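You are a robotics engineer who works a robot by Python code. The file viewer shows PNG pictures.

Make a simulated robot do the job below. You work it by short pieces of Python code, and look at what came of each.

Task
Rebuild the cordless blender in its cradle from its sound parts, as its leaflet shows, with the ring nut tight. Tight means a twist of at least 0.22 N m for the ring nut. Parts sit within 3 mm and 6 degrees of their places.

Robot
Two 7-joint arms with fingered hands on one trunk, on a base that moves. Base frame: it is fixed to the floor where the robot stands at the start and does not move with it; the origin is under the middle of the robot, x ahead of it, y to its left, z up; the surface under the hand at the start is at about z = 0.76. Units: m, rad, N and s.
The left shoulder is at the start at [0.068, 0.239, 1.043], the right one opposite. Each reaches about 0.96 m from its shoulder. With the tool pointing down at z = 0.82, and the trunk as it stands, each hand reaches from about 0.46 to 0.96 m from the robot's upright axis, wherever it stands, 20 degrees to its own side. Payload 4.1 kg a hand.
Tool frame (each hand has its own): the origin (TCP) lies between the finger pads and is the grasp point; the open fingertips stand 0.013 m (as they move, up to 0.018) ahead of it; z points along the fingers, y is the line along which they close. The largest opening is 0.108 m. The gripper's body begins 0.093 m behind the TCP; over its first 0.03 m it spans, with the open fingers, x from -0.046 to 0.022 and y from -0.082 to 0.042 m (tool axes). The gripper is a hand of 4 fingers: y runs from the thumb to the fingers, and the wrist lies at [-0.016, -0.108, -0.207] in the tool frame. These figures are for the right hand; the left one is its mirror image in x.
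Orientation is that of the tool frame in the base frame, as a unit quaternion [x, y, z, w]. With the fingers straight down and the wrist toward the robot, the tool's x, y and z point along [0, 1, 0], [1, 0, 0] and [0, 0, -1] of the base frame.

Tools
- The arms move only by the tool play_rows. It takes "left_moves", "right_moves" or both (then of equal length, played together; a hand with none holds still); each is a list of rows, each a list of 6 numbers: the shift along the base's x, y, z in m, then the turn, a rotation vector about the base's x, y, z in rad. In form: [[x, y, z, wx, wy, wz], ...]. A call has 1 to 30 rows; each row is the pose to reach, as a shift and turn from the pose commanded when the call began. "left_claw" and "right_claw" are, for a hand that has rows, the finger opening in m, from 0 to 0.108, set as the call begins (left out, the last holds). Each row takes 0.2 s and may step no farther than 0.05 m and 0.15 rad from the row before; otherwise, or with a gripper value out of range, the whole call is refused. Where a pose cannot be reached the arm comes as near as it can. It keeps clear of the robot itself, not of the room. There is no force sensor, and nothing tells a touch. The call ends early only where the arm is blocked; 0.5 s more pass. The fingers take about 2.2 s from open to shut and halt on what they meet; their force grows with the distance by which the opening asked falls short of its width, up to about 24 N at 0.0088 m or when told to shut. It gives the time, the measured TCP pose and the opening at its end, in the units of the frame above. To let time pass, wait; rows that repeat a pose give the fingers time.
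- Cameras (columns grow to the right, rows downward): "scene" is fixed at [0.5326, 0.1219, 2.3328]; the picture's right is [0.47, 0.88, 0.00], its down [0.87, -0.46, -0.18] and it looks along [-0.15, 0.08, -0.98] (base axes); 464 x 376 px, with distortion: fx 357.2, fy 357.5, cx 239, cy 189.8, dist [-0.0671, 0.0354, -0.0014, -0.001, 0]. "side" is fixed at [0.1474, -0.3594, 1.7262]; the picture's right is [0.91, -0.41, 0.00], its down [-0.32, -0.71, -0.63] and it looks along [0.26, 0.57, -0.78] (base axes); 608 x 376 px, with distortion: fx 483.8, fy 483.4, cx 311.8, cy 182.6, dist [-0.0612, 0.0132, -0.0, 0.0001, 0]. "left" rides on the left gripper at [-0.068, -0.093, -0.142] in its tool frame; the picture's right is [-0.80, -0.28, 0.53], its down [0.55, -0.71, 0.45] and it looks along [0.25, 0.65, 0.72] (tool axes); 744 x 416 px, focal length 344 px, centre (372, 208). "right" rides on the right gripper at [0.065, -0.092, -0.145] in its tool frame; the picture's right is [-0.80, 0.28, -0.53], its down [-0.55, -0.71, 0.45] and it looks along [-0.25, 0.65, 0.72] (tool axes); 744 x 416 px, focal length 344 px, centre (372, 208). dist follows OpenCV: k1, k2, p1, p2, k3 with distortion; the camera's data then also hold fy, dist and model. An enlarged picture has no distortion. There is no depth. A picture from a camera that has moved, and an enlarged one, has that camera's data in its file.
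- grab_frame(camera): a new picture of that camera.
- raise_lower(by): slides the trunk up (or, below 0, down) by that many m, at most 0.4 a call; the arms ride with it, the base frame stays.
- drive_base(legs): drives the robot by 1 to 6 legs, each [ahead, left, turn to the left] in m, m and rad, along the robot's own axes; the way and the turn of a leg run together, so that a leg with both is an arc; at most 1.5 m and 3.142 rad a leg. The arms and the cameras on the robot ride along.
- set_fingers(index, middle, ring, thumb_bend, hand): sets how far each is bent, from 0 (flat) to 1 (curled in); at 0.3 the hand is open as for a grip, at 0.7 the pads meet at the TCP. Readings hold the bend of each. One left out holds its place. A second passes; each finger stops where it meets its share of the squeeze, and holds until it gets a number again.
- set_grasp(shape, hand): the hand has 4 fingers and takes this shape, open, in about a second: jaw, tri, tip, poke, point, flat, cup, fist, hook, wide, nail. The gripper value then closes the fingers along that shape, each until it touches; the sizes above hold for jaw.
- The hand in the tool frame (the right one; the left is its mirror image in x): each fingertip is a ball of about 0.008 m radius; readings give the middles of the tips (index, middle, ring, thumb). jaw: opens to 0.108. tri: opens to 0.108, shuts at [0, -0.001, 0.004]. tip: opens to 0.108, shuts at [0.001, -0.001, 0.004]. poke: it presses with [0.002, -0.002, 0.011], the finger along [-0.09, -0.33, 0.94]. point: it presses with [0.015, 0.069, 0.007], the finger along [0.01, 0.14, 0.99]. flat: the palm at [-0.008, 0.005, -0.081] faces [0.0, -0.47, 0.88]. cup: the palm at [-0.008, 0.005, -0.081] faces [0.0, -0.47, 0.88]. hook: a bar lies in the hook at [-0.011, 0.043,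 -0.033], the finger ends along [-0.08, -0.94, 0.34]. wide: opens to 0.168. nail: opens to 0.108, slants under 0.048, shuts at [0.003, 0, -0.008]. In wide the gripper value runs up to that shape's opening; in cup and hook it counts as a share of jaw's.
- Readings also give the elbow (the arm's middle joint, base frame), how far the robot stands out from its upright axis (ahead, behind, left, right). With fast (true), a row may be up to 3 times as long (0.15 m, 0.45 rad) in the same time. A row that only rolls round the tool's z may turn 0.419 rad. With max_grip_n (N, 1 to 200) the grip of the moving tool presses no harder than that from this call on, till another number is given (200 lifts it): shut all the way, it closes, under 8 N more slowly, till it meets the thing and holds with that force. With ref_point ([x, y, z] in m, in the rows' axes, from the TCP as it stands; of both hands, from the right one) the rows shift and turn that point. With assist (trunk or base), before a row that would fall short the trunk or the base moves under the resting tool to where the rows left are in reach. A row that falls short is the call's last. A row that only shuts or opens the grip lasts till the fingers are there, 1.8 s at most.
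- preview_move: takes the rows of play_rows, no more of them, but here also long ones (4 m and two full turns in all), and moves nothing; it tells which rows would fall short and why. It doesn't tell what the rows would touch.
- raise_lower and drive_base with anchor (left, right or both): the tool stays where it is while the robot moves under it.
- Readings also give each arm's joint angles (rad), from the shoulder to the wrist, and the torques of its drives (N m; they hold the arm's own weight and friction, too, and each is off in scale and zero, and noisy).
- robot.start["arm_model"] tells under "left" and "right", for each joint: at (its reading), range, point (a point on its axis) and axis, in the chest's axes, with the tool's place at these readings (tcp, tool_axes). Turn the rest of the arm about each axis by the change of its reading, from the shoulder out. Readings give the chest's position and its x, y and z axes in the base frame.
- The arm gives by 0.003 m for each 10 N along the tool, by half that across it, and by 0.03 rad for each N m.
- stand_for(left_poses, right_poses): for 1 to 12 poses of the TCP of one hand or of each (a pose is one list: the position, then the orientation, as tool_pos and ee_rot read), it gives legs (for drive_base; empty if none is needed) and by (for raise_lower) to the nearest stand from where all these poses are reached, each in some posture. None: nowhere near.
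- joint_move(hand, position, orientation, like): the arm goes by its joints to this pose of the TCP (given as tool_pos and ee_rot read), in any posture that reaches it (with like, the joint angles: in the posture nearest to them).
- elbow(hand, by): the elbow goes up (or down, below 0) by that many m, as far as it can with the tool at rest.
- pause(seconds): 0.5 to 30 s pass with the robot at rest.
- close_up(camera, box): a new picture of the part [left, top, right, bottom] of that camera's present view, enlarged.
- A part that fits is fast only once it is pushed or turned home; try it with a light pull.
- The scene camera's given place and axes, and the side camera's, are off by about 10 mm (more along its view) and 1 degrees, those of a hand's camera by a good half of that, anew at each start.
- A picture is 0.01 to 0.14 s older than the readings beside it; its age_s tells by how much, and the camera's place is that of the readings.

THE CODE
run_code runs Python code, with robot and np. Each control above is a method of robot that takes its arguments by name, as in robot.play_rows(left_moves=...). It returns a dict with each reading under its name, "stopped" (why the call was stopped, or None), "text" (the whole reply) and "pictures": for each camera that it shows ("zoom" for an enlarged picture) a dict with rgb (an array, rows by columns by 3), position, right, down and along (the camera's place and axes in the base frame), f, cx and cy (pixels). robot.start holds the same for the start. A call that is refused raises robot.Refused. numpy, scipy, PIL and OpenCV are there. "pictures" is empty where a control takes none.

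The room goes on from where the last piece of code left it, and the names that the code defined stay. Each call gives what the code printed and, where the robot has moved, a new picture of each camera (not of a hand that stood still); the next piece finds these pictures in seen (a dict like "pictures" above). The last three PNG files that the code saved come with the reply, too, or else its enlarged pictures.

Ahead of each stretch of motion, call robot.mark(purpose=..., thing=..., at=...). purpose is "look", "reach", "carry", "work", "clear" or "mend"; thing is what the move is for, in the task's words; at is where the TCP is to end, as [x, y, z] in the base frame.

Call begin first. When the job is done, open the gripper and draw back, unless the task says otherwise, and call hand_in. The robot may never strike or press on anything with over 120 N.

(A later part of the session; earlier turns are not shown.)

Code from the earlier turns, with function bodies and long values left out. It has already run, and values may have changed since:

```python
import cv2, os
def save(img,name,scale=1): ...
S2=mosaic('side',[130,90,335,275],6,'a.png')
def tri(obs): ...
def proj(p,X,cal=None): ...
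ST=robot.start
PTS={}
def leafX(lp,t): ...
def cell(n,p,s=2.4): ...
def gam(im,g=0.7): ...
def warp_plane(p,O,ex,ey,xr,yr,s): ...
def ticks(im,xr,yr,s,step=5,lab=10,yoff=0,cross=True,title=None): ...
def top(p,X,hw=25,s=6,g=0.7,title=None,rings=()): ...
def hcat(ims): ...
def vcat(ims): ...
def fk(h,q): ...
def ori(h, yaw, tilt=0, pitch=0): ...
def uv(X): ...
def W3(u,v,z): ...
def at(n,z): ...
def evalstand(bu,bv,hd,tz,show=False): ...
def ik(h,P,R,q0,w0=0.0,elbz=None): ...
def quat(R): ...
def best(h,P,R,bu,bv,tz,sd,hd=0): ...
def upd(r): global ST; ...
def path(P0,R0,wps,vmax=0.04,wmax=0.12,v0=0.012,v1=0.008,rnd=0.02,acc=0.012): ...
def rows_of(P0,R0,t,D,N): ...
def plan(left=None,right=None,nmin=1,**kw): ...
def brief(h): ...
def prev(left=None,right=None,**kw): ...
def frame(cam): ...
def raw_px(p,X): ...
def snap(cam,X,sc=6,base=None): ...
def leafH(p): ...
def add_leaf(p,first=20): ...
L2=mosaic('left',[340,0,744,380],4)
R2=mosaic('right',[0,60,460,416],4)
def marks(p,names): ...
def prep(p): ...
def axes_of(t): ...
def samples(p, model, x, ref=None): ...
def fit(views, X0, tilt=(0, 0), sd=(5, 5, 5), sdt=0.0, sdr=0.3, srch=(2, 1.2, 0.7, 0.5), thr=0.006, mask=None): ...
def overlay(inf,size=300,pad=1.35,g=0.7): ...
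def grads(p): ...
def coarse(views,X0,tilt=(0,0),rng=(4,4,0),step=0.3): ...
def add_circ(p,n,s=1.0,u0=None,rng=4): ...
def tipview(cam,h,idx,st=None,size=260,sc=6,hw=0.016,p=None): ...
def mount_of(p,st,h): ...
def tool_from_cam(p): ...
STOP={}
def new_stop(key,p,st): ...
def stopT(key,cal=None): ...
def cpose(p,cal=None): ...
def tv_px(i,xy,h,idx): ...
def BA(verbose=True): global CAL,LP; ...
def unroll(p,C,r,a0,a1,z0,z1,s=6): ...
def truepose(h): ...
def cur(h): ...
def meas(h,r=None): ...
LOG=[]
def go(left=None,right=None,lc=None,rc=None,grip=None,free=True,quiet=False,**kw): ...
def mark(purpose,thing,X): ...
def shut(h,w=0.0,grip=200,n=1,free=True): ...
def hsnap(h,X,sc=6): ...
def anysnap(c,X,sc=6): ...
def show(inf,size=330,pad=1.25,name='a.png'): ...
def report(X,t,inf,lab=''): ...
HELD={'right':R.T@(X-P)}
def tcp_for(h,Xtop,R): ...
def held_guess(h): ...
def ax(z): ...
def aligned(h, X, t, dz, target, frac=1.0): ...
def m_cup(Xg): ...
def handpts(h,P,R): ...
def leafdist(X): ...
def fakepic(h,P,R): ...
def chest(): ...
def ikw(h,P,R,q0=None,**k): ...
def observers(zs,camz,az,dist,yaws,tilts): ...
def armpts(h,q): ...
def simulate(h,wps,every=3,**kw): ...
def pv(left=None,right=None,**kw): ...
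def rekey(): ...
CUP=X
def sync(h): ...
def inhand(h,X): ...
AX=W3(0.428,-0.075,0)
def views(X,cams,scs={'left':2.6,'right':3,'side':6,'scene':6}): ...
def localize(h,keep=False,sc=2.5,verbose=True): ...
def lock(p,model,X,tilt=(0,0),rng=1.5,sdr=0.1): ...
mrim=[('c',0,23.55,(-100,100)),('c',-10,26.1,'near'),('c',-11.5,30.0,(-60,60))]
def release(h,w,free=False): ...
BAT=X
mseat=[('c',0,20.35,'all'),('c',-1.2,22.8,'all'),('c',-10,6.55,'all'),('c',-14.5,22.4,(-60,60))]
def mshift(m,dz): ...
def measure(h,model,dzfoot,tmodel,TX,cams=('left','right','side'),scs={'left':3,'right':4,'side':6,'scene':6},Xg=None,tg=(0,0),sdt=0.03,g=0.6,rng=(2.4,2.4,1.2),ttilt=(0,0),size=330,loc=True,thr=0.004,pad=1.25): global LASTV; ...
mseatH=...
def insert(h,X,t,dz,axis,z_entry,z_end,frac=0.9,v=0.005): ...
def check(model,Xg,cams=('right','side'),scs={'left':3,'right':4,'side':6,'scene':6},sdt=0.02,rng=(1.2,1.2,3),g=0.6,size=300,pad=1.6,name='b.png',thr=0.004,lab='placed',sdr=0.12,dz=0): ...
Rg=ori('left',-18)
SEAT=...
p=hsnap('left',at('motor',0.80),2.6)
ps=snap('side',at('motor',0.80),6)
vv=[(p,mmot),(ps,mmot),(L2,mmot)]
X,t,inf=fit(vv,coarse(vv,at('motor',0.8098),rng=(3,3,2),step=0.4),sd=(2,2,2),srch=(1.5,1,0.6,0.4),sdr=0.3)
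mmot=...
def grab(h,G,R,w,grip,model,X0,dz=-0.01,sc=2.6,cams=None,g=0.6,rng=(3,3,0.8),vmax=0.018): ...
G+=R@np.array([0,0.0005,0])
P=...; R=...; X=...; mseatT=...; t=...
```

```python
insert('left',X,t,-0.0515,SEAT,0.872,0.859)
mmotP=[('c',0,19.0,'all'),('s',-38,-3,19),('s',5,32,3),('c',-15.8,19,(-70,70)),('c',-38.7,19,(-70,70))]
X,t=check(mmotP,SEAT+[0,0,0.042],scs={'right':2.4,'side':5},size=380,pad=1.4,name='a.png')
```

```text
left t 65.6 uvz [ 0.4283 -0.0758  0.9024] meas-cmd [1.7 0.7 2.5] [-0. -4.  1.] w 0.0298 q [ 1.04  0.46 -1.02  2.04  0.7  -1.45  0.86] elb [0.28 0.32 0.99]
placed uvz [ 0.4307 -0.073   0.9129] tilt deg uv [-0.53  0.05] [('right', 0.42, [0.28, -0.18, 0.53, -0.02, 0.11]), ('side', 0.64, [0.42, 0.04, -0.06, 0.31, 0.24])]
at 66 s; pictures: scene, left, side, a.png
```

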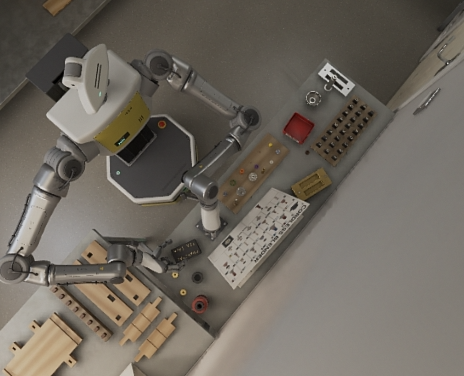

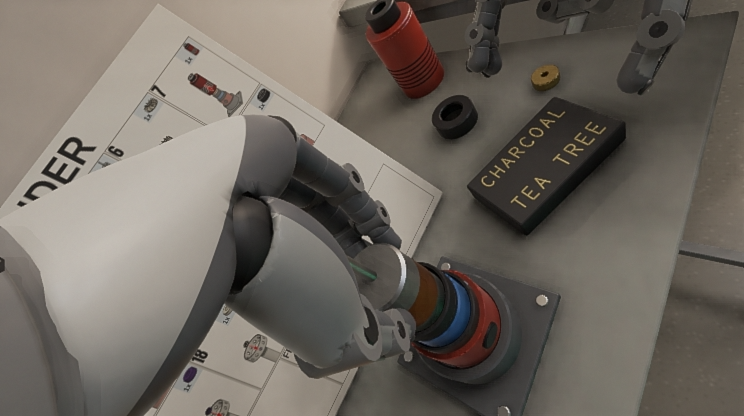

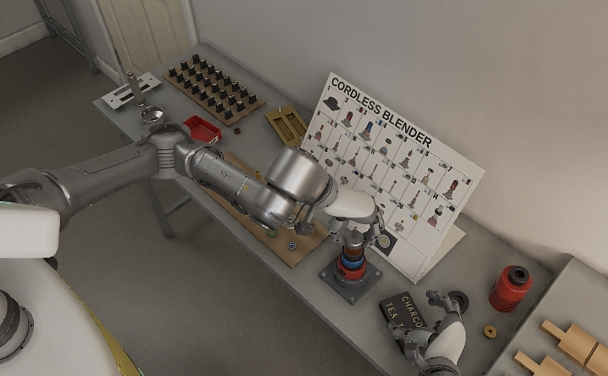

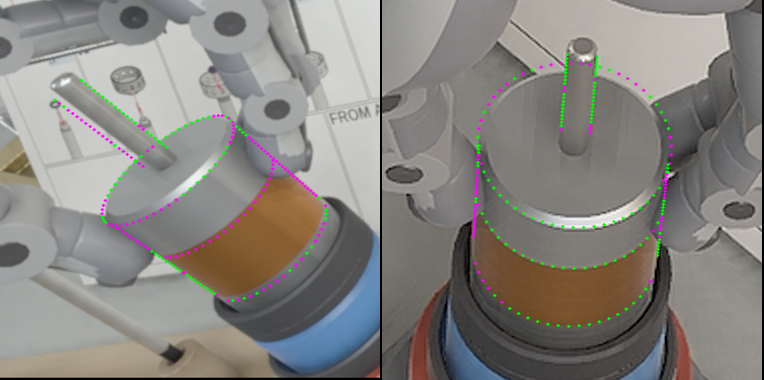

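```python
P,R=cur('left'); d=AX-X; d[2]=0.0017; d[:2]*=0.85
go(left=[(P+d,R)],nmin=2,free=False)
pl=localize('right')
X,t=check(mmotP,ax(0.9125),scs={'right':2.4,'side':5},size=380,pad=1.4,name='a.png',rng=(2,2,1))
Xs,ts=check(mseatT+[('c',-14.5,22.4,(-70,70))],ax(0.8705),name=None,rng=(2,2,1),sdt=0)
Xs,ts=check(mrim,CUP,name='b.png',rng=(1,1,1),sdt=0)
```

```text
left t 66.5 uvz [ 0.426  -0.0775  0.9041] meas-cmd [0.8 0.1 2.4] [-0. -4. -0.] w 0.0298 q [ 1.04  0.46 -1.02  2.04  0.7  -1.46  0.86] elb [0.28 0.32 0.99]
localize right 133 d uvz mm [-1.5  0.1 -0.4] [-0.8  0.8 -0.7] rms 0.2
placed uvz [ 0.4273 -0.0749  0.9141] tilt deg uv [-0.57 -0.7 ] [('right', 0.6, [0.13, 0.04, -0.11, -0.27, 0.05]), ('side', 0.67, [-0.14, -0.2, -0.1, -0.31, -0.27])]
placed uvz [ 0.428  -0.0745  0.87  ] tilt deg uv [ 0. -0.] [('right', 0.69, [0.23, 0.17, -0.04, -0.35]), ('side', 0.81, [-0.36, -0.15, -0.04, -0.19])]
placed uvz [ 0.4274 -0.0751  0.8423] tilt deg uv [-0.  0.] [('right', 0.81, [-0.22, 0.47, -0.35]), ('side', 0.84, [-0.09, 0.17, -0.36])]
at 67 s; pictures: scene, side, a.png, b.png
```

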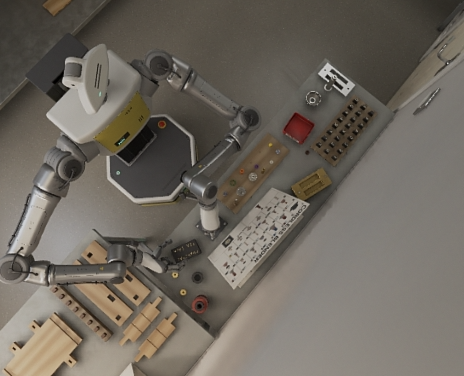

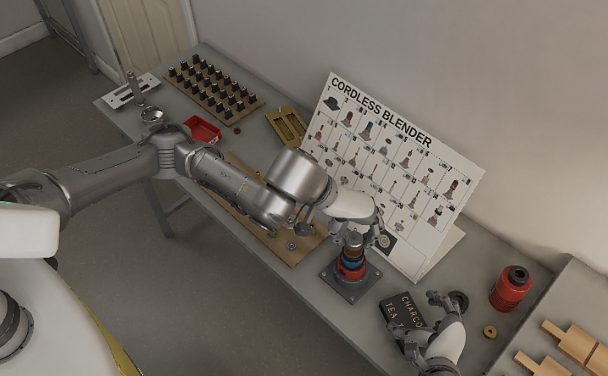

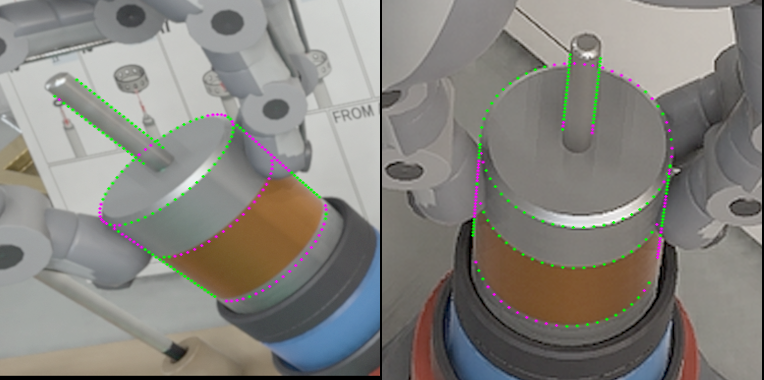

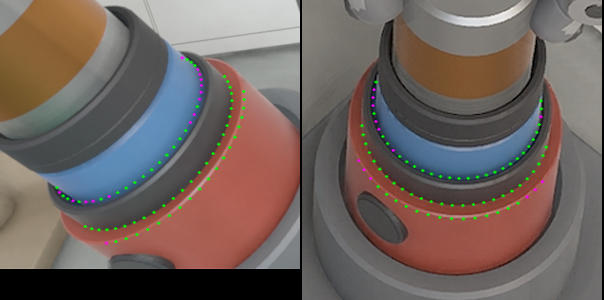

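```python
mark('clear','motor',ax(0.975))
release('left',0.052)
P,R=cur('left')
go(left=[(P+[0,0,0.078],R)],vmax=0.025)
mark('reach','fan',at('fan',0.78))
upd(robot.set_grasp(shape='tip',hand='left'))
def restop():
    for h in('left','right'):
        Pm,Rm,rd,cm=meas(h); P,R=cur(h); STOP[(h,ST['t'])]=dict(h=h,rd=rd,cm=cm,P=P,R=R,d=np.zeros(6))
restop(); print(ST['left_fingertips'],ST['left_bend'])
pl=localize('right')
MOT,tM=check(mmotP,ax(0.9125),cams=('right','side'),scs={'right':2.4,'side':5},size=300,pad=1.4,name='b.png',rng=(2,2,1))
def toolview(cam,h,x0=0,s=3.5,sc=3,plane='yz'):
    P,R=stopT((h,ST['t'])); p=anysnap(cam,P-R[:,2]*0.045,sc)
    im=warp_plane(p,P+R[:,0]*x0,R[:,1],-R[:,2],(-85,85),(-25,110),s); return ticks(gam(im,0.6),(-85,85),(-25,110),s,step=10,lab=20)
save(hcat([toolview('side','left',0,sc=3.2)]),'a.png')
for n,u in (('peg1',(1329,548)),('peg2',(1316,794))): print(n,uv(tri([(L2,u),(R2,{'peg1':(530,1006),'peg2':(128,1126)}[n])])[0]))
```

```text
left t 68.0 uvz [ 0.426  -0.0775  0.9041] meas-cmd [1.  0.9 3.4] [ 1. -5.  0.] w 0.051 q [ 1.04  0.46 -1.02  2.04  0.7  -1.46  0.86] elb [0.27 0.32 1.  ]
left t 69.4 uvz [ 0.426  -0.0763  0.9837] meas-cmd [-0.1  1.9  2.5] [-1. -4.  1.] w 0.0515 q [ 1.18  0.48 -0.92  2.07  0.86 -1.55  0.89] elb [0.3  0.32 1.05]
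[[-0.0014, 0.0602, 0.0035], [0.01, -0.0043, -0.0492], [0.0273, -0.0084, -0.0601], [0.0068, -0.0613, 0.0029]] [0.31, 0.92, 0.95, 0.31]
localize right 191 d uvz mm [-0.7 -0.2 -0.4] [-0.2  0.6 -0.7] rms 0.16
placed uvz [ 0.4271 -0.0745  0.9119] tilt deg uv [-0.53 -0.76] [('right', 0.72, [0.15, -0.02, -0.12, -0.43, 0.03]), ('side', 0.72, [-0.12, 0.06, 0.03, -0.3, -0.31])]
peg1 [0.4501 0.1896 0.7746]
peg2 [0.3802 0.2518 0.7741]
at 76 s; pictures: scene, left, side, b.png, a.png
```

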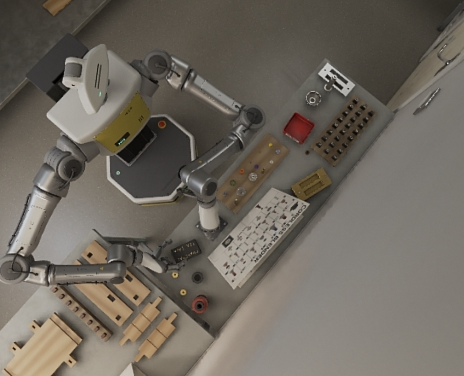

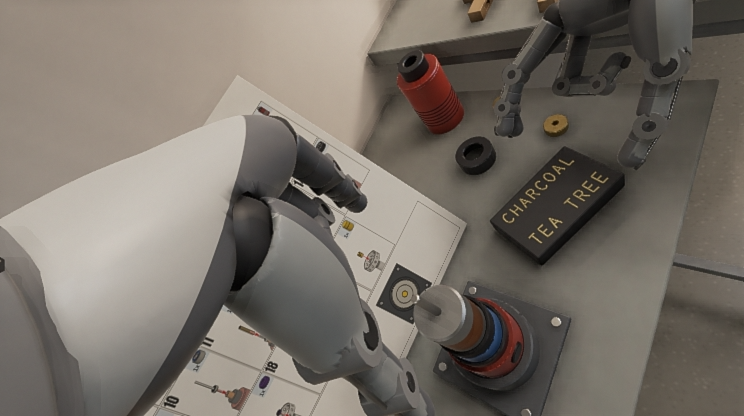

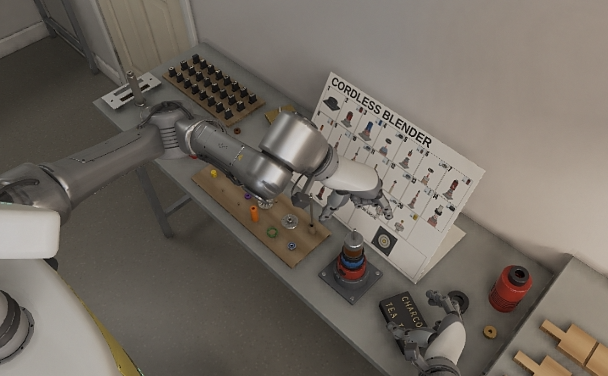

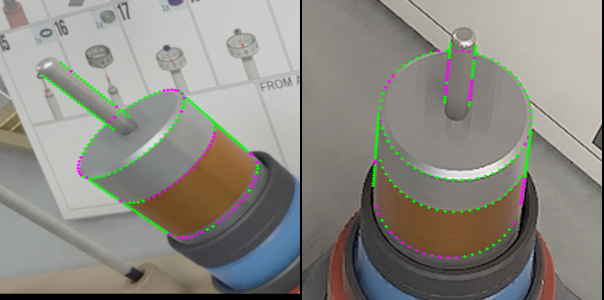

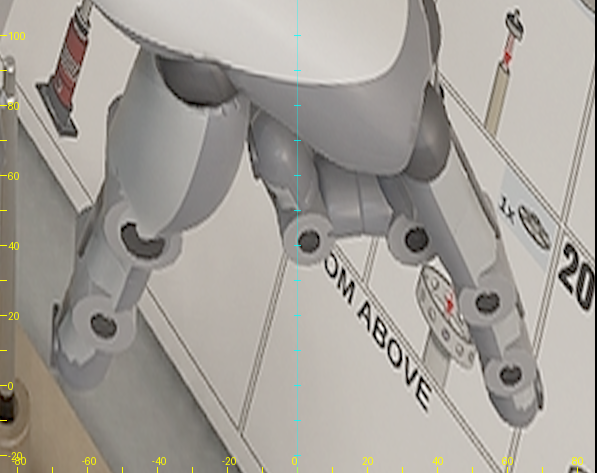

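```python
Rg=ori('left',-12,-4)
go(left=[(W3(0.41,0.08,0.975),ori('left',-28,-2)),(at('fan',0.90),Rg),(at('fan',0.822),Rg)],rnd=0.04,lc=0.05)
pl=localize('left',keep=True); print(ST['left_fingertips'])
mfan=[('c',0,3.6,'all'),('c',0,6.6,'all'),('c',-9.5,19,(-75,75)),('c',-11.3,19,(-60,60))]
p=hsnap('left',at('fan',0.775),4); ps=snap('side',at('fan',0.775),6)
vv=[(p,mfan),(S2,mfan),(L2,mfan),(R2,mfan)]
X,t,inf=fit(vv,coarse(vv,at('fan',0.7788),rng=(2,2,1.6),step=0.4),sd=(2,2,2),srch=(1,0.6,0.4),sdr=0.3); report(X,t,inf,'fan'); show(inf,300); PTS['fanT']=X
```

```text
left t 80.9 uvz [0.4326 0.2082 0.8225] meas-cmd [2.1 0.  0.6] [-4.  2.  0.] w 0.0514 q [ 0.61  0.92 -0.86  2.22  0.5  -1.4   0.98] elb [0.13 0.5  0.97]
localize left 35 d uvz mm [ 0.6  0.8 -0.3] [ 0.3  0.3 -0.1] rms 0.28
[[0.0002, 0.0337, 0.0036], [0.0095, -0.0039, -0.0505], [0.0273, -0.0084, -0.0601], [0.0033, -0.0328, 0.0032]]
fan uvz [0.4306 0.2083 0.7774] tilt deg uv [-0.  0.] [('left', 0.84, [-0.28, 0.32, -0.32, -0.56]), ('side', 0.93, [-0.23, 0.13, -0.4, 0.39]), ('left', 0.87, [-0.33, 0.33, -0.79, 0.42]), ('right', 0.87, [-0.46, 0.38, 0.04, -0.22])]
at 81 s; pictures: scene, left, side, a.png
```

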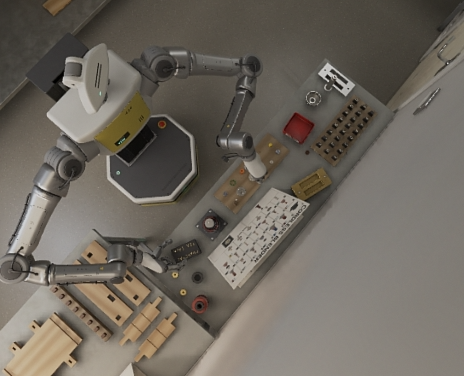

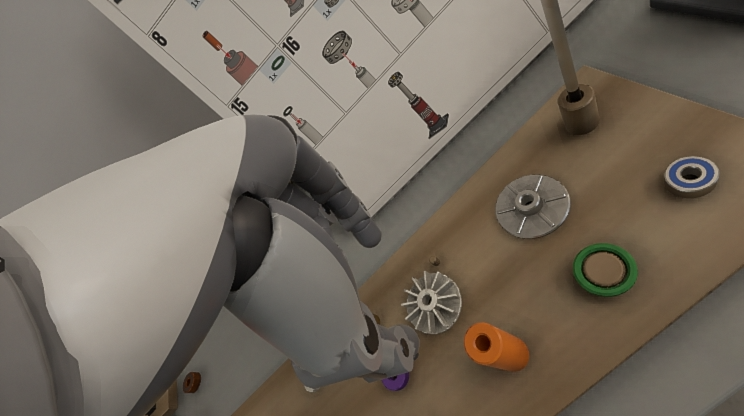

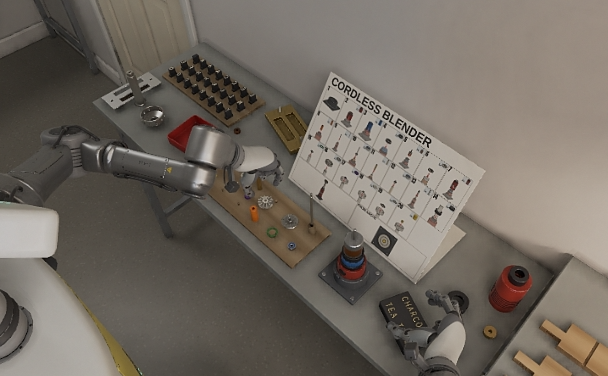

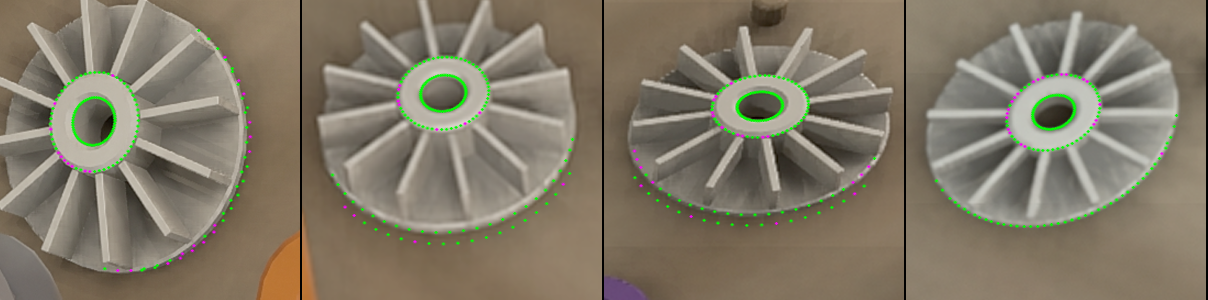

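```python
mfan=[('c',0,3.3,'all'),('c',0,6.9,'all'),('c',-7.5,19,(-70,70))]
R=ori('left',-12,-4); G=at('fanT',0.7753)-R@np.array([0.0015,0.0003,0.0034])
sync('left')
go(left=[(G+[0,0,0.02],R),(G,R)],lc=0.048,vmax=0.015,v1=0.003,rnd=0.008)
print(ST['left_fingertips'])
shut('left',0.0,grip=6); print(ST['left_fingertips'])
pl=localize('left')
X,t=check(mfan,PTS['fanT'],cams=('left',),scs={'left':3},rng=(3,3,0),size=420,pad=2.2,name='a.png',sdt=0.02)
HELD['left']=inhand('left',X); print(HELD['left'],uv(stopT(('left',ST['t']))[0]))
save(gam(snap('side',X,6)['rgb']),'b.png')
```

```text
left t 82.0 uvz [0.4297 0.2062 0.7793] meas-cmd [-0.6 -1.3  2.1] [ 5. -2.  2.] w 0.048 q [ 0.56  0.9  -0.91  2.17  0.4  -1.34  0.99] elb [0.12 0.5  0.94]
[[-0.0009, 0.0304, 0.0042], [0.0095, -0.0039, -0.0505], [0.027, -0.0087, -0.0594], [0.0026, -0.0326, 0.0029]]
left t 82.9 uvz [0.4297 0.206  0.7798] meas-cmd [-0.3 -0.9  1.8] [ 5. -5.  0.] w 0.038 q [ 0.56  0.9  -0.91  2.17  0.39 -1.34  0.99] elb [0.12 0.5  0.95]
[[0.0008, 0.0273, 0.0043], [0.0095, -0.0039, -0.0505], [0.027, -0.0087, -0.0594], [0.0017, -0.0248, 0.0032]]
localize left 19 d uvz mm [0.1 0.3 1.4] [ 1.4 -0.1 -1.1] rms 0.3
placed uvz [0.4289 0.207  0.7812] tilt deg uv [-0.24 -0.45] [('left', 0.87, [-0.04, -0.16, 0.16])]
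[ 0.0005 -0.0009 -0.    ] [0.4297 0.2063 0.7812]
at 83 s; pictures: scene, left, side, a.png, b.png
```

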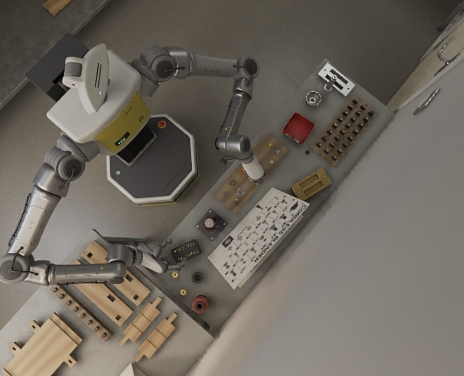

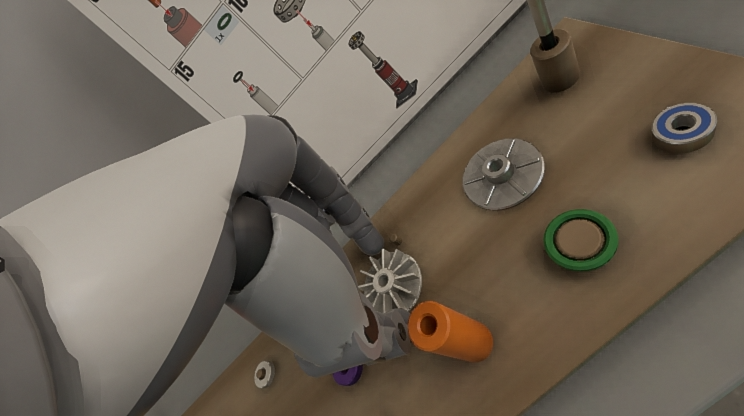

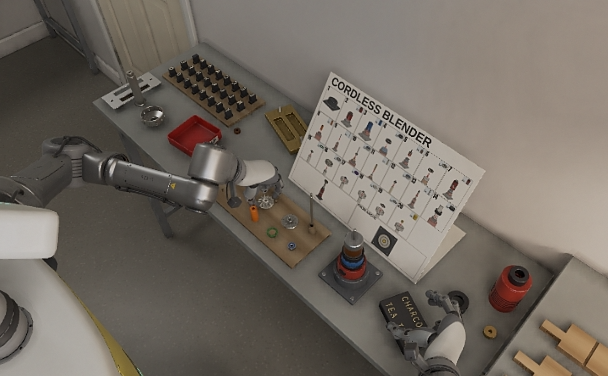

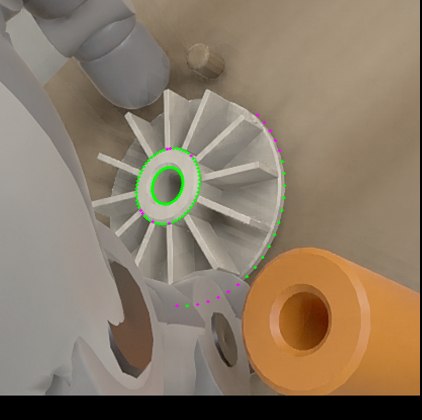

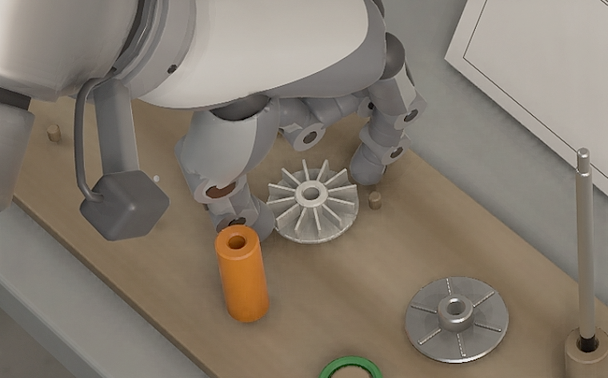

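```python
X,t=check(mfan,PTS['fanT'],cams=('left','side'),scs={'left':3,'side':6},rng=(3,3,4),size=330,pad=1.8,name='a.png',sdt=0.03)
HELD['left']=inhand('left',X); print(HELD['left'])
```

```text
placed uvz [0.4315 0.2082 0.7774] tilt deg uv [-2.72 -3.36] [('left', 0.72, [0.06, -0.08, 0.36]), ('side', 0.92, [0.05, -0.28, 0.35])]
[0.0019 0.0013 0.0039]
at 83 s; pictures: a.png
```

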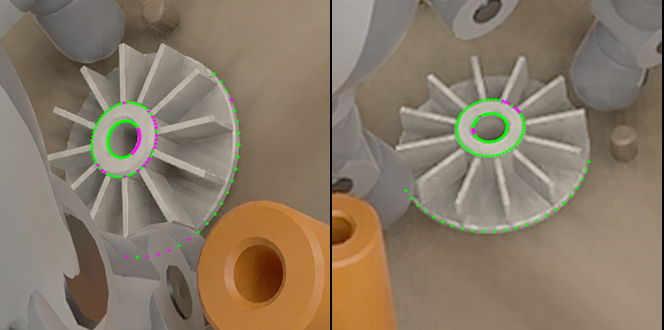

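```python
def shaft_top(X,t,L): return X+L*axes_of(t)[2]
MS=shaft_top(MOT,tM,0.0362); print(uv(MS))
Rp=ori('left',-40,-4); H=tcp_for('left',MS+[0,0,0.017],Rp)
mark('carry','fan',tcp_for('left',MOT+[0,0,0.0115],Rp))
P,R=cur('left')
go(left=[(P+[0,0,0.085],R),(W3(0.39,0.14,0.94),ori('left',-25,-4)),(W3(0.39,0.02,0.99),ori('left',-36,-4)),(H+[0,0,0.025],Rp),(H,Rp)],rnd=0.035,v0=0.005,acc=0.008)
print(ST['left_fingertips'])
pl=localize('left'); pl=localize('right')
vs=views(MS+[0,0,0.005],['left','right','side'],{'left':4,'right':4,'side':6})
save(hcat([gam(vs[c]['rgb'][:376,130:130+440]) for c in vs]),'a.png')
```

```text
[ 0.4267 -0.075   0.9481]
left t 86.6 uvz [ 0.422  -0.0782  0.9689] meas-cmd [-2.4 -2.4  0. ] [ 3.  5. -1.] w 0.0 q [ 1.18  0.46 -0.98  2.08  0.81 -1.58  0.9 ] elb [0.3  0.31 1.04]
[[-0.0019, 0.004, 0.0038], [0.0087, -0.0048, -0.0617], [0.0265, -0.0061, -0.0681], [-0.0007, -0.0083, 0.0031]]
localize left 44 d uvz mm [ 0.2  0.6 -0.5] [-1.6  0.9 -0.8] rms 0.25
localize right 189 d uvz mm [-0.9 -0.1 -0.4] [-0.6  0.7 -0.7] rms 0.15
at 87 s; pictures: scene, left, side, a.png
```

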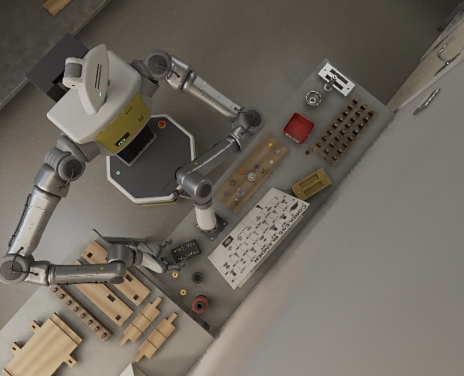

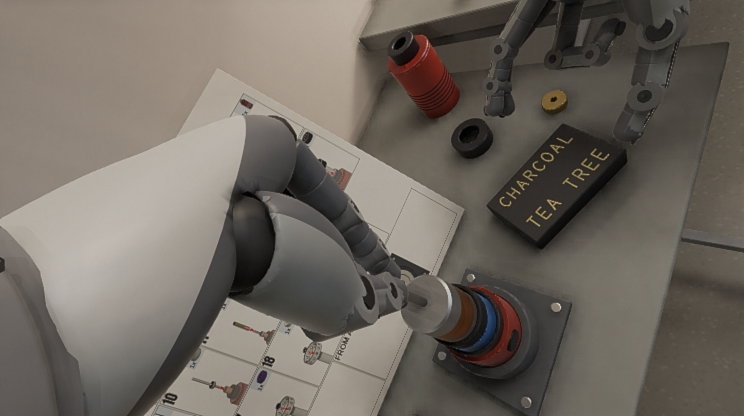

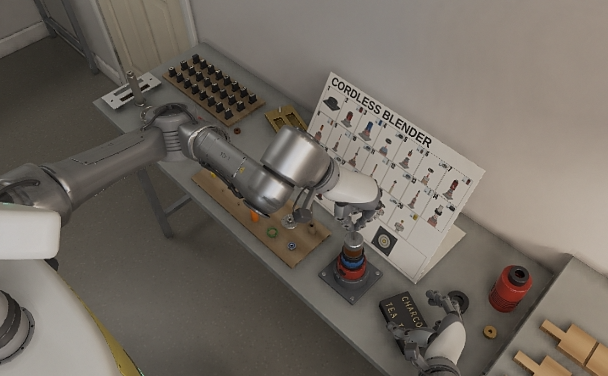

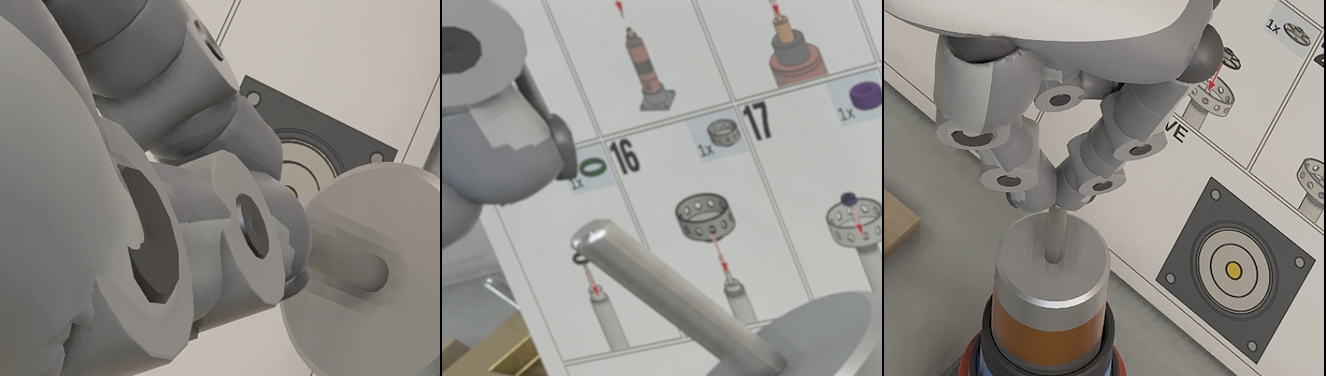

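```python
pc=snap('scene',W3(0.42,0.2,0.775),4); ps=snap('side',W3(0.42,0.2,0.775),5)
im=gam(pc['rgb']).copy(); u=proj(pc,PTS['fanT'])[0]; cv2.drawMarker(im,(int(u[0]),int(u[1])),(255,0,0),cv2.MARKER_CROSS,9,1)
save(hcat([im,gam(ps['rgb'])]),'a.png',1.3)
```

```text
at 87 s; pictures: a.png
```

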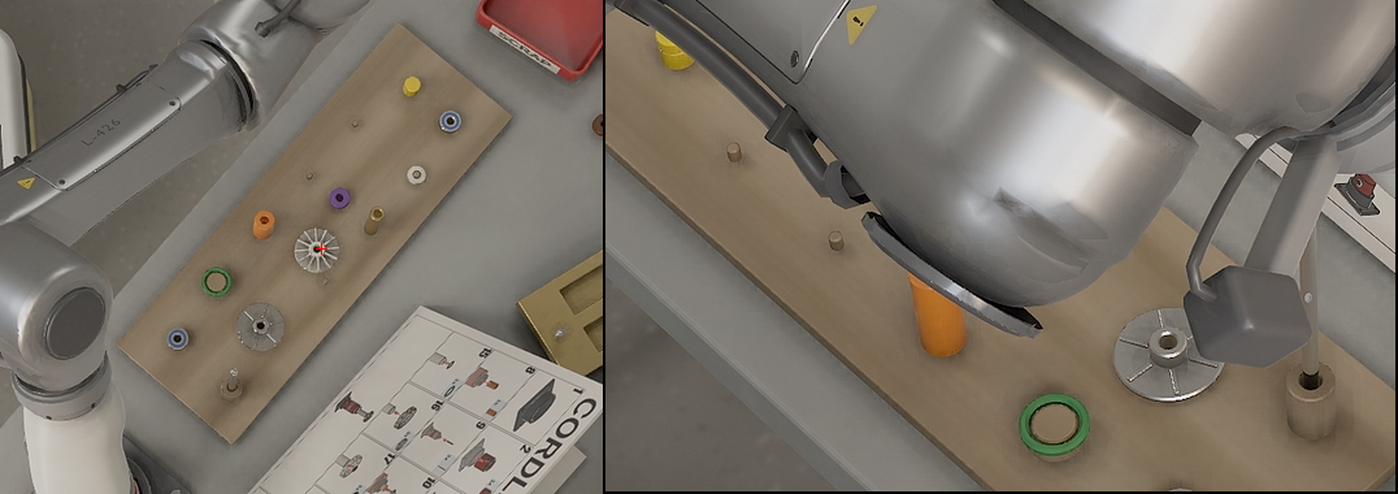

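```python
mark('mend','fan',at('fan',0.78))
P,R=cur('left'); Rg=ori('left',-12,0)
go(left=[(P+[0,0,0.015],R),(W3(0.40,0.08,0.98),ori('left',-28,-2)),(at('fan',0.90),Rg)],rnd=0.03,lc=0.05,quiet=True)
upd(robot.set_grasp(shape='nail',hand='left')); restop(); print(ST['left_fingertips'],ST['left_bend'],ST['left_width'])
go(left=[(at('fan',0.815),Rg)],lc=0.048,vmax=0.015)
print(ST['left_fingertips'],ST['left_bend'])
pl=localize('left')
X,t=check(mfan,PTS['fanT'],cams=('left','side'),scs={'left':4,'side':6},rng=(5,5,0),size=300,pad=1.8,name='a.png',sdt=0.0)
P,R=stopT(('left',ST['t'])); p=snap('side',P,6); pp=hsnap('left',P,3)
for q in (p,pp):
    q['im']=gam(q['rgb']).copy()
    for i in (0,3):
        u=proj(q,P+R@np.array(ST['left_fingertips'][i]))[0]; cv2.drawMarker(q['im'],(int(u[0]),int(u[1])),(255,0,0),cv2.MARKER_CROSS,9,1)
save(hcat([p['im'],pp['im']]),'b.png')
```

```text
[[0.0, 0.0602, 0.0026], [0.0091, -0.0035, -0.0507], [0.0268, -0.0082, -0.0597], [0.0071, -0.0608, 0.0021]] [0.31, 0.93, 0.95, 0.3] 0.1027
left t 92.6 uvz [0.4302 0.2085 0.8147] meas-cmd [-0.6  0.5 -0.4] [1. 1. 5.] w 0.0498 q [ 0.55  0.92 -0.81  2.21  0.52 -1.35  0.97] elb [0.12 0.5  0.96]
[[0.0001, 0.0319, -0.0083], [0.0091, -0.0035, -0.0507], [0.0268, -0.0082, -0.0597], [0.0021, -0.0342, -0.0073]] [0.58, 0.93, 0.95, 0.31]
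localize left 33 d uvz mm [ 0.8  0.6 -0.2] [-2.  -0.2  1. ] rms 0.28
placed uvz [0.4274 0.2065 0.7767] tilt deg uv [-0. -0.] [('left', 0.93, [0.04, 0.07, 0.16]), ('side', 0.94, [0.05, -0.07, 0.33])]
at 93 s; pictures: scene, left, side, a.png, b.png
```

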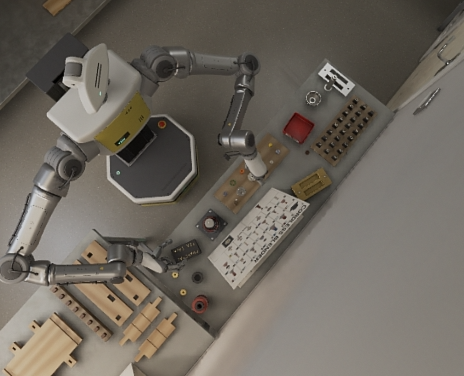

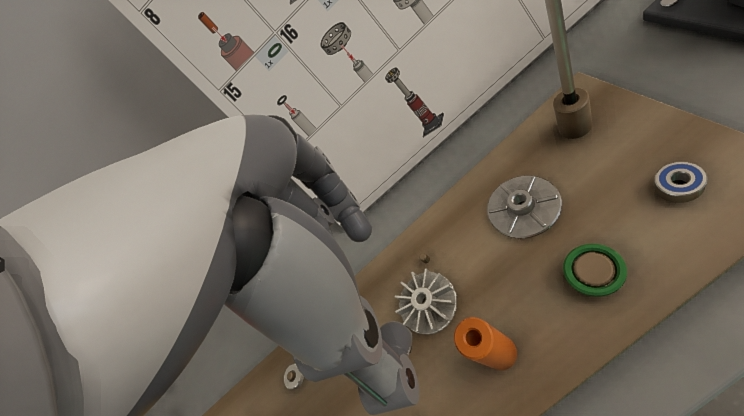

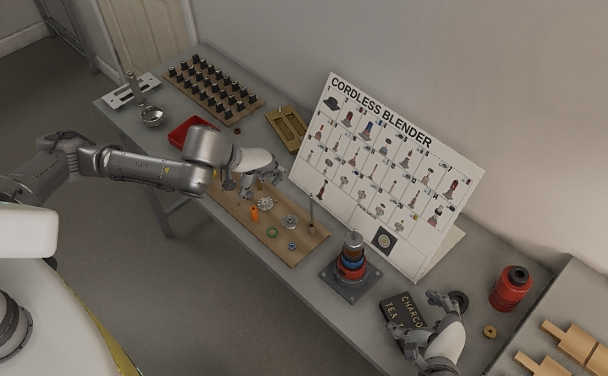

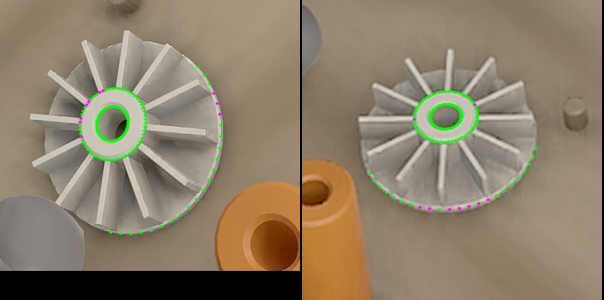

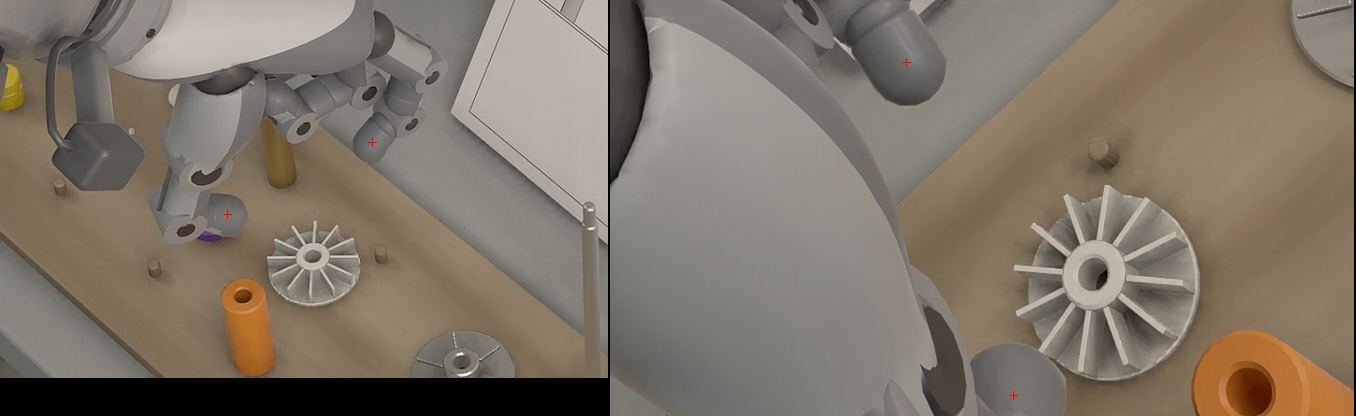

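```python
PTS['fanT']=X; sync('left'); R=ori('left',-12,0)
G=at('fanT',0.768)-R@np.array([0.0,-0.001,0])
go(left=[(G+[0,0,0.022],R),(G,R)],vmax=0.014,v1=0.002,rnd=0.008,free=False)
print(ST['left_fingertips'],LOG[-4][4],LOG[-2][4])
pl=localize('left'); print('true',uv(stopT(('left',ST['t']))[0]))
shut('left',0.0,grip=5,n=4,free=False); print(ST['left_fingertips'])
pl=localize('left'); print('true',uv(stopT(('left',ST['t']))[0]))
mfan=[('c',0,3.35,'all'),('c',0,6.9,'all'),('c',-7.9,19,(-70,70))]
X,t=check(mfan,PTS['fanT'],cams=('left','side'),scs={'left':3,'side':6},rng=(3,3,2),size=450,pad=2.4,name='a.png',sdt=0.02)
HELD['left']=inhand('left',X); print(HELD['left'])
```

```text
left t 93.9 uvz [0.4283 0.2063 0.768 ] meas-cmd [-1.2  0.5  0.1] [ 1. -1. -4.] w 0.048 q [ 0.5   0.89 -0.86  2.14  0.43 -1.26  0.96] elb [0.1  0.5  0.93]
[[0.0001, 0.0319, -0.0083], [0.0091, -0.0035, -0.0507], [0.0267, -0.0081, -0.0587], [0.0022, -0.0319, -0.0094]] [14.92 11.23  8.58  3.79 -1.55  0.61  0.04] [13.72 11.83  7.18  3.92 -1.18  0.24 -0.13]
localize left 16 d uvz mm [ 0.8 -0.1  0.2] [-0.6  0.4 -0.4] rms 0.31
true [0.428  0.2067 0.7683]
left t 95.2 uvz [0.4283 0.2063 0.768 ] meas-cmd [-1.3  0.5 -0.4] [ 0. -0. -2.] w 0.0355 q [ 0.5   0.89 -0.86  2.14  0.43 -1.26  0.96] elb [0.1  0.5  0.93]
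[[-0.0006, 0.0235, -0.0082], [0.0088, -0.0043, -0.0538], [0.0266, -0.0078, -0.062], [0.0006, -0.0259, -0.0085]]
localize left 16 d uvz mm [0.8 0.3 0.1] [ 0.1  0.6 -0.6] rms 0.3
true [0.4279 0.207  0.7677]
placed uvz [0.4272 0.2054 0.7772] tilt deg uv [-0.02 -0.69] [('left', 0.85, [0.0, 0.02, 0.19]), ('side', 0.91, [0.04, -0.16, 0.28])]
[-0.0017 -0.0004 -0.0095]
at 95 s; pictures: scene, left, side, a.png
```

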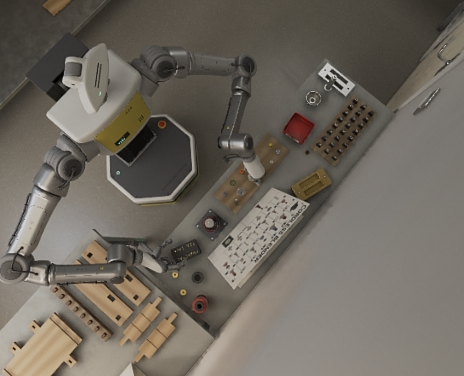

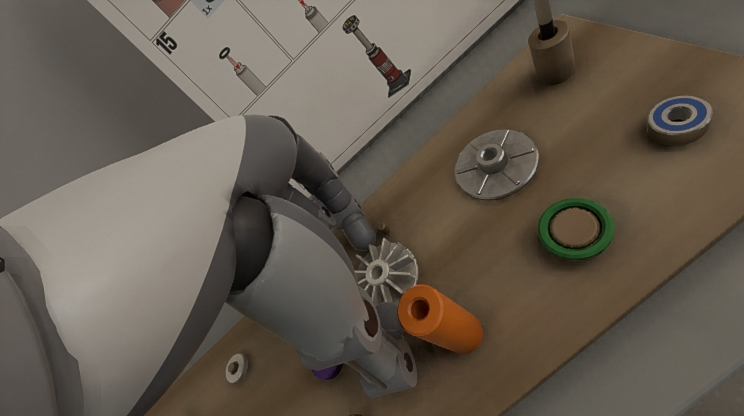

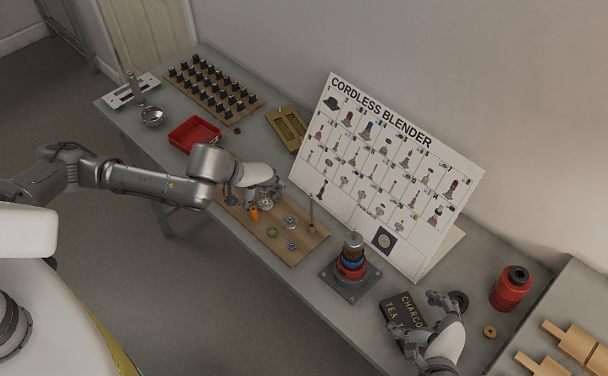

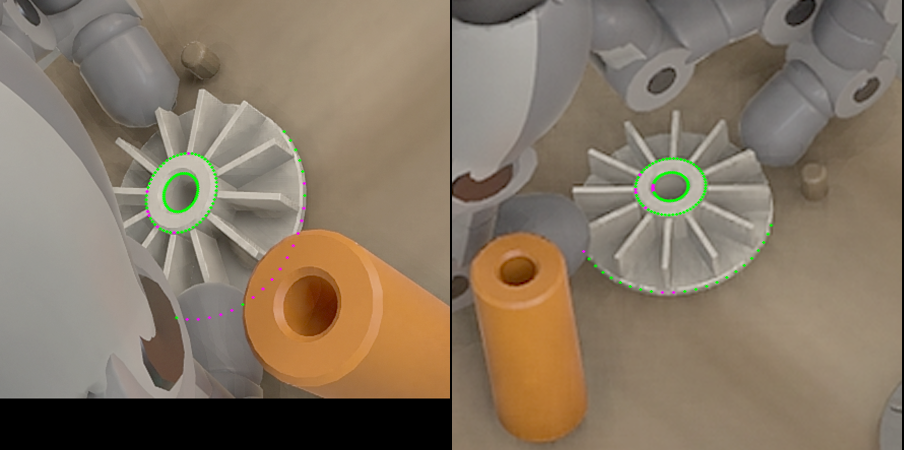

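```python
mark('carry','fan',tcp_for('left',MOT+[0,0,0.0115],ori('left',-40)))
sync('left'); P,R=cur('left')
go(left=[(P+[0,0,0.03],R)],vmax=0.008,v0=0.004,v1=0.008)
print(ST['left_fingertips'])
X,t=check(mfan,held_guess('left'),cams=('left','side'),scs={'left':3,'side':6},rng=(3,3,3),size=330,pad=2.4,name='a.png',sdt=0.05)
print(inhand('left',X))
```

```text
left t 96.4 uvz [0.428  0.2061 0.7973] meas-cmd [ 0.4 -3.3 -1.4] [ 2. -1.  0.] w 0.034 q [ 0.53  0.91 -0.84  2.19  0.48 -1.31  0.97] elb [0.11 0.51 0.95]
[[-0.0011, 0.0252, -0.0082], [0.0087, -0.0039, -0.058], [0.0263, -0.0069, -0.0657], [0.0006, -0.0259, -0.0085]]
placed uvz [0.4286 0.2045 0.803 ] tilt deg uv [-0.49 -2.05] [('left', 0.34, [-0.08, 0.06, -0.21]), ('side', 0.99, [-0.01, -0.13, 0.3])]
[-0.0015  0.001  -0.0057]
at 96 s; pictures: scene, left, side, a.png
```

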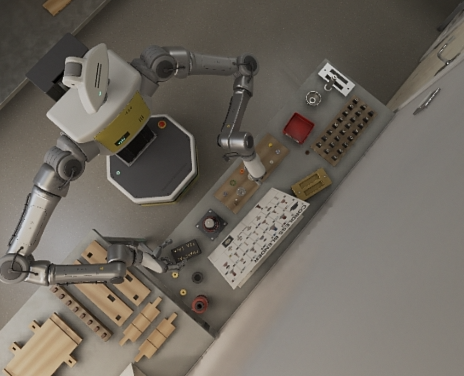

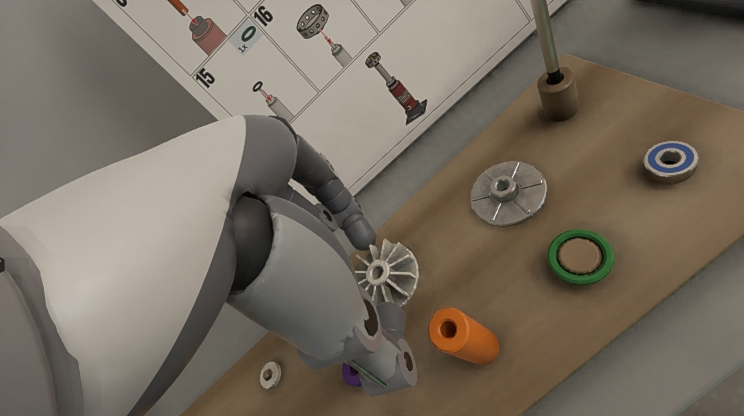

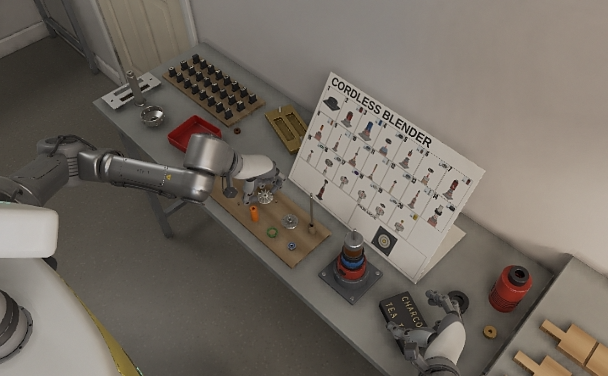

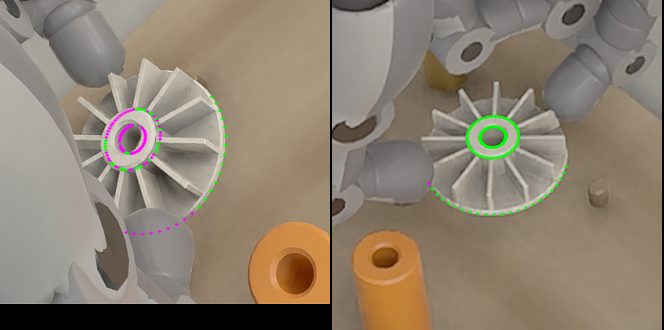

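```python
Rp=ori('left',-40,0); H=tcp_for('left',MS+[0,0,0.016],Rp)
P,R=cur('left')
go(left=[(P+[0,0,0.06],R),(W3(0.39,0.14,0.94),ori('left',-25)),(W3(0.39,0.02,0.985),ori('left',-36)),(H+[0,0,0.025],Rp),(H,Rp)],rnd=0.035,v0=0.008,acc=0.008,vmax=0.035)
print(ST['left_fingertips'])
mshT=[('s',3,33,3)]
mfanR=[('c',0,6.9,'all'),('c',-7.9,19,(-70,70)),('c',-9.6,19,(-70,70))]
mmT={'left':[('c',0,19,(-90,90)),('s',3,20,3)],'side':[('c',0,19,(-90,90)),('s',3,20,3),('c',-15.6,19,(-70,70))],'right':[('c',0,19,(-90,90)),('s',3,33,3),('s',-14,-2,19)]}
X,t=measure('left',{'left':mfan,'side':mfan,'right':mfanR},-0.0095,mmT,MOT,ttilt=tM,sdt=0.05,scs={'left':3,'right':3.2,'side':6},size=420,pad=1.15)
print('foot - shaft top',(uv(X-0.0095*axes_of(t)[2]-MS)*1e3).round(2))
```

```text
left t 100.6 uvz [ 0.4279 -0.0754  0.9544] meas-cmd [-0.2 -1.6 -0.2] [-0.  0.  8.] w 0.0337 q [ 1.12  0.47 -0.95  2.06  0.81 -1.52  0.88] elb [0.29 0.32 1.03]
[[-0.0021, 0.0233, -0.008], [0.0084, -0.004, -0.0594], [0.027, -0.0055, -0.0667], [0.001, -0.0264, -0.0081]]
  lock left [0.1 0.1 0. ] 0.79;  lock right [-0.2 -0.2 -0.2] 0.9;  lock side [0.4 0.1 0. ] 0.77;
held uvz [ 0.4257 -0.0759  0.9633] tilt deg uv [-1.2   1.65] [('left', 0.57, [0.21, -0.14, -0.04]), ('right', 0.64, [0.16, -0.31, -0.14]), ('side', 0.85, [0.01, -0.08, 0.33])]
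foot - target mm [-1.2  -1.74 41.96]  vs guess [-1.  -0.5 -0.2]
foot - shaft top [-0.87 -1.26  5.76]
at 101 s; pictures: scene, left, side, a.png
```

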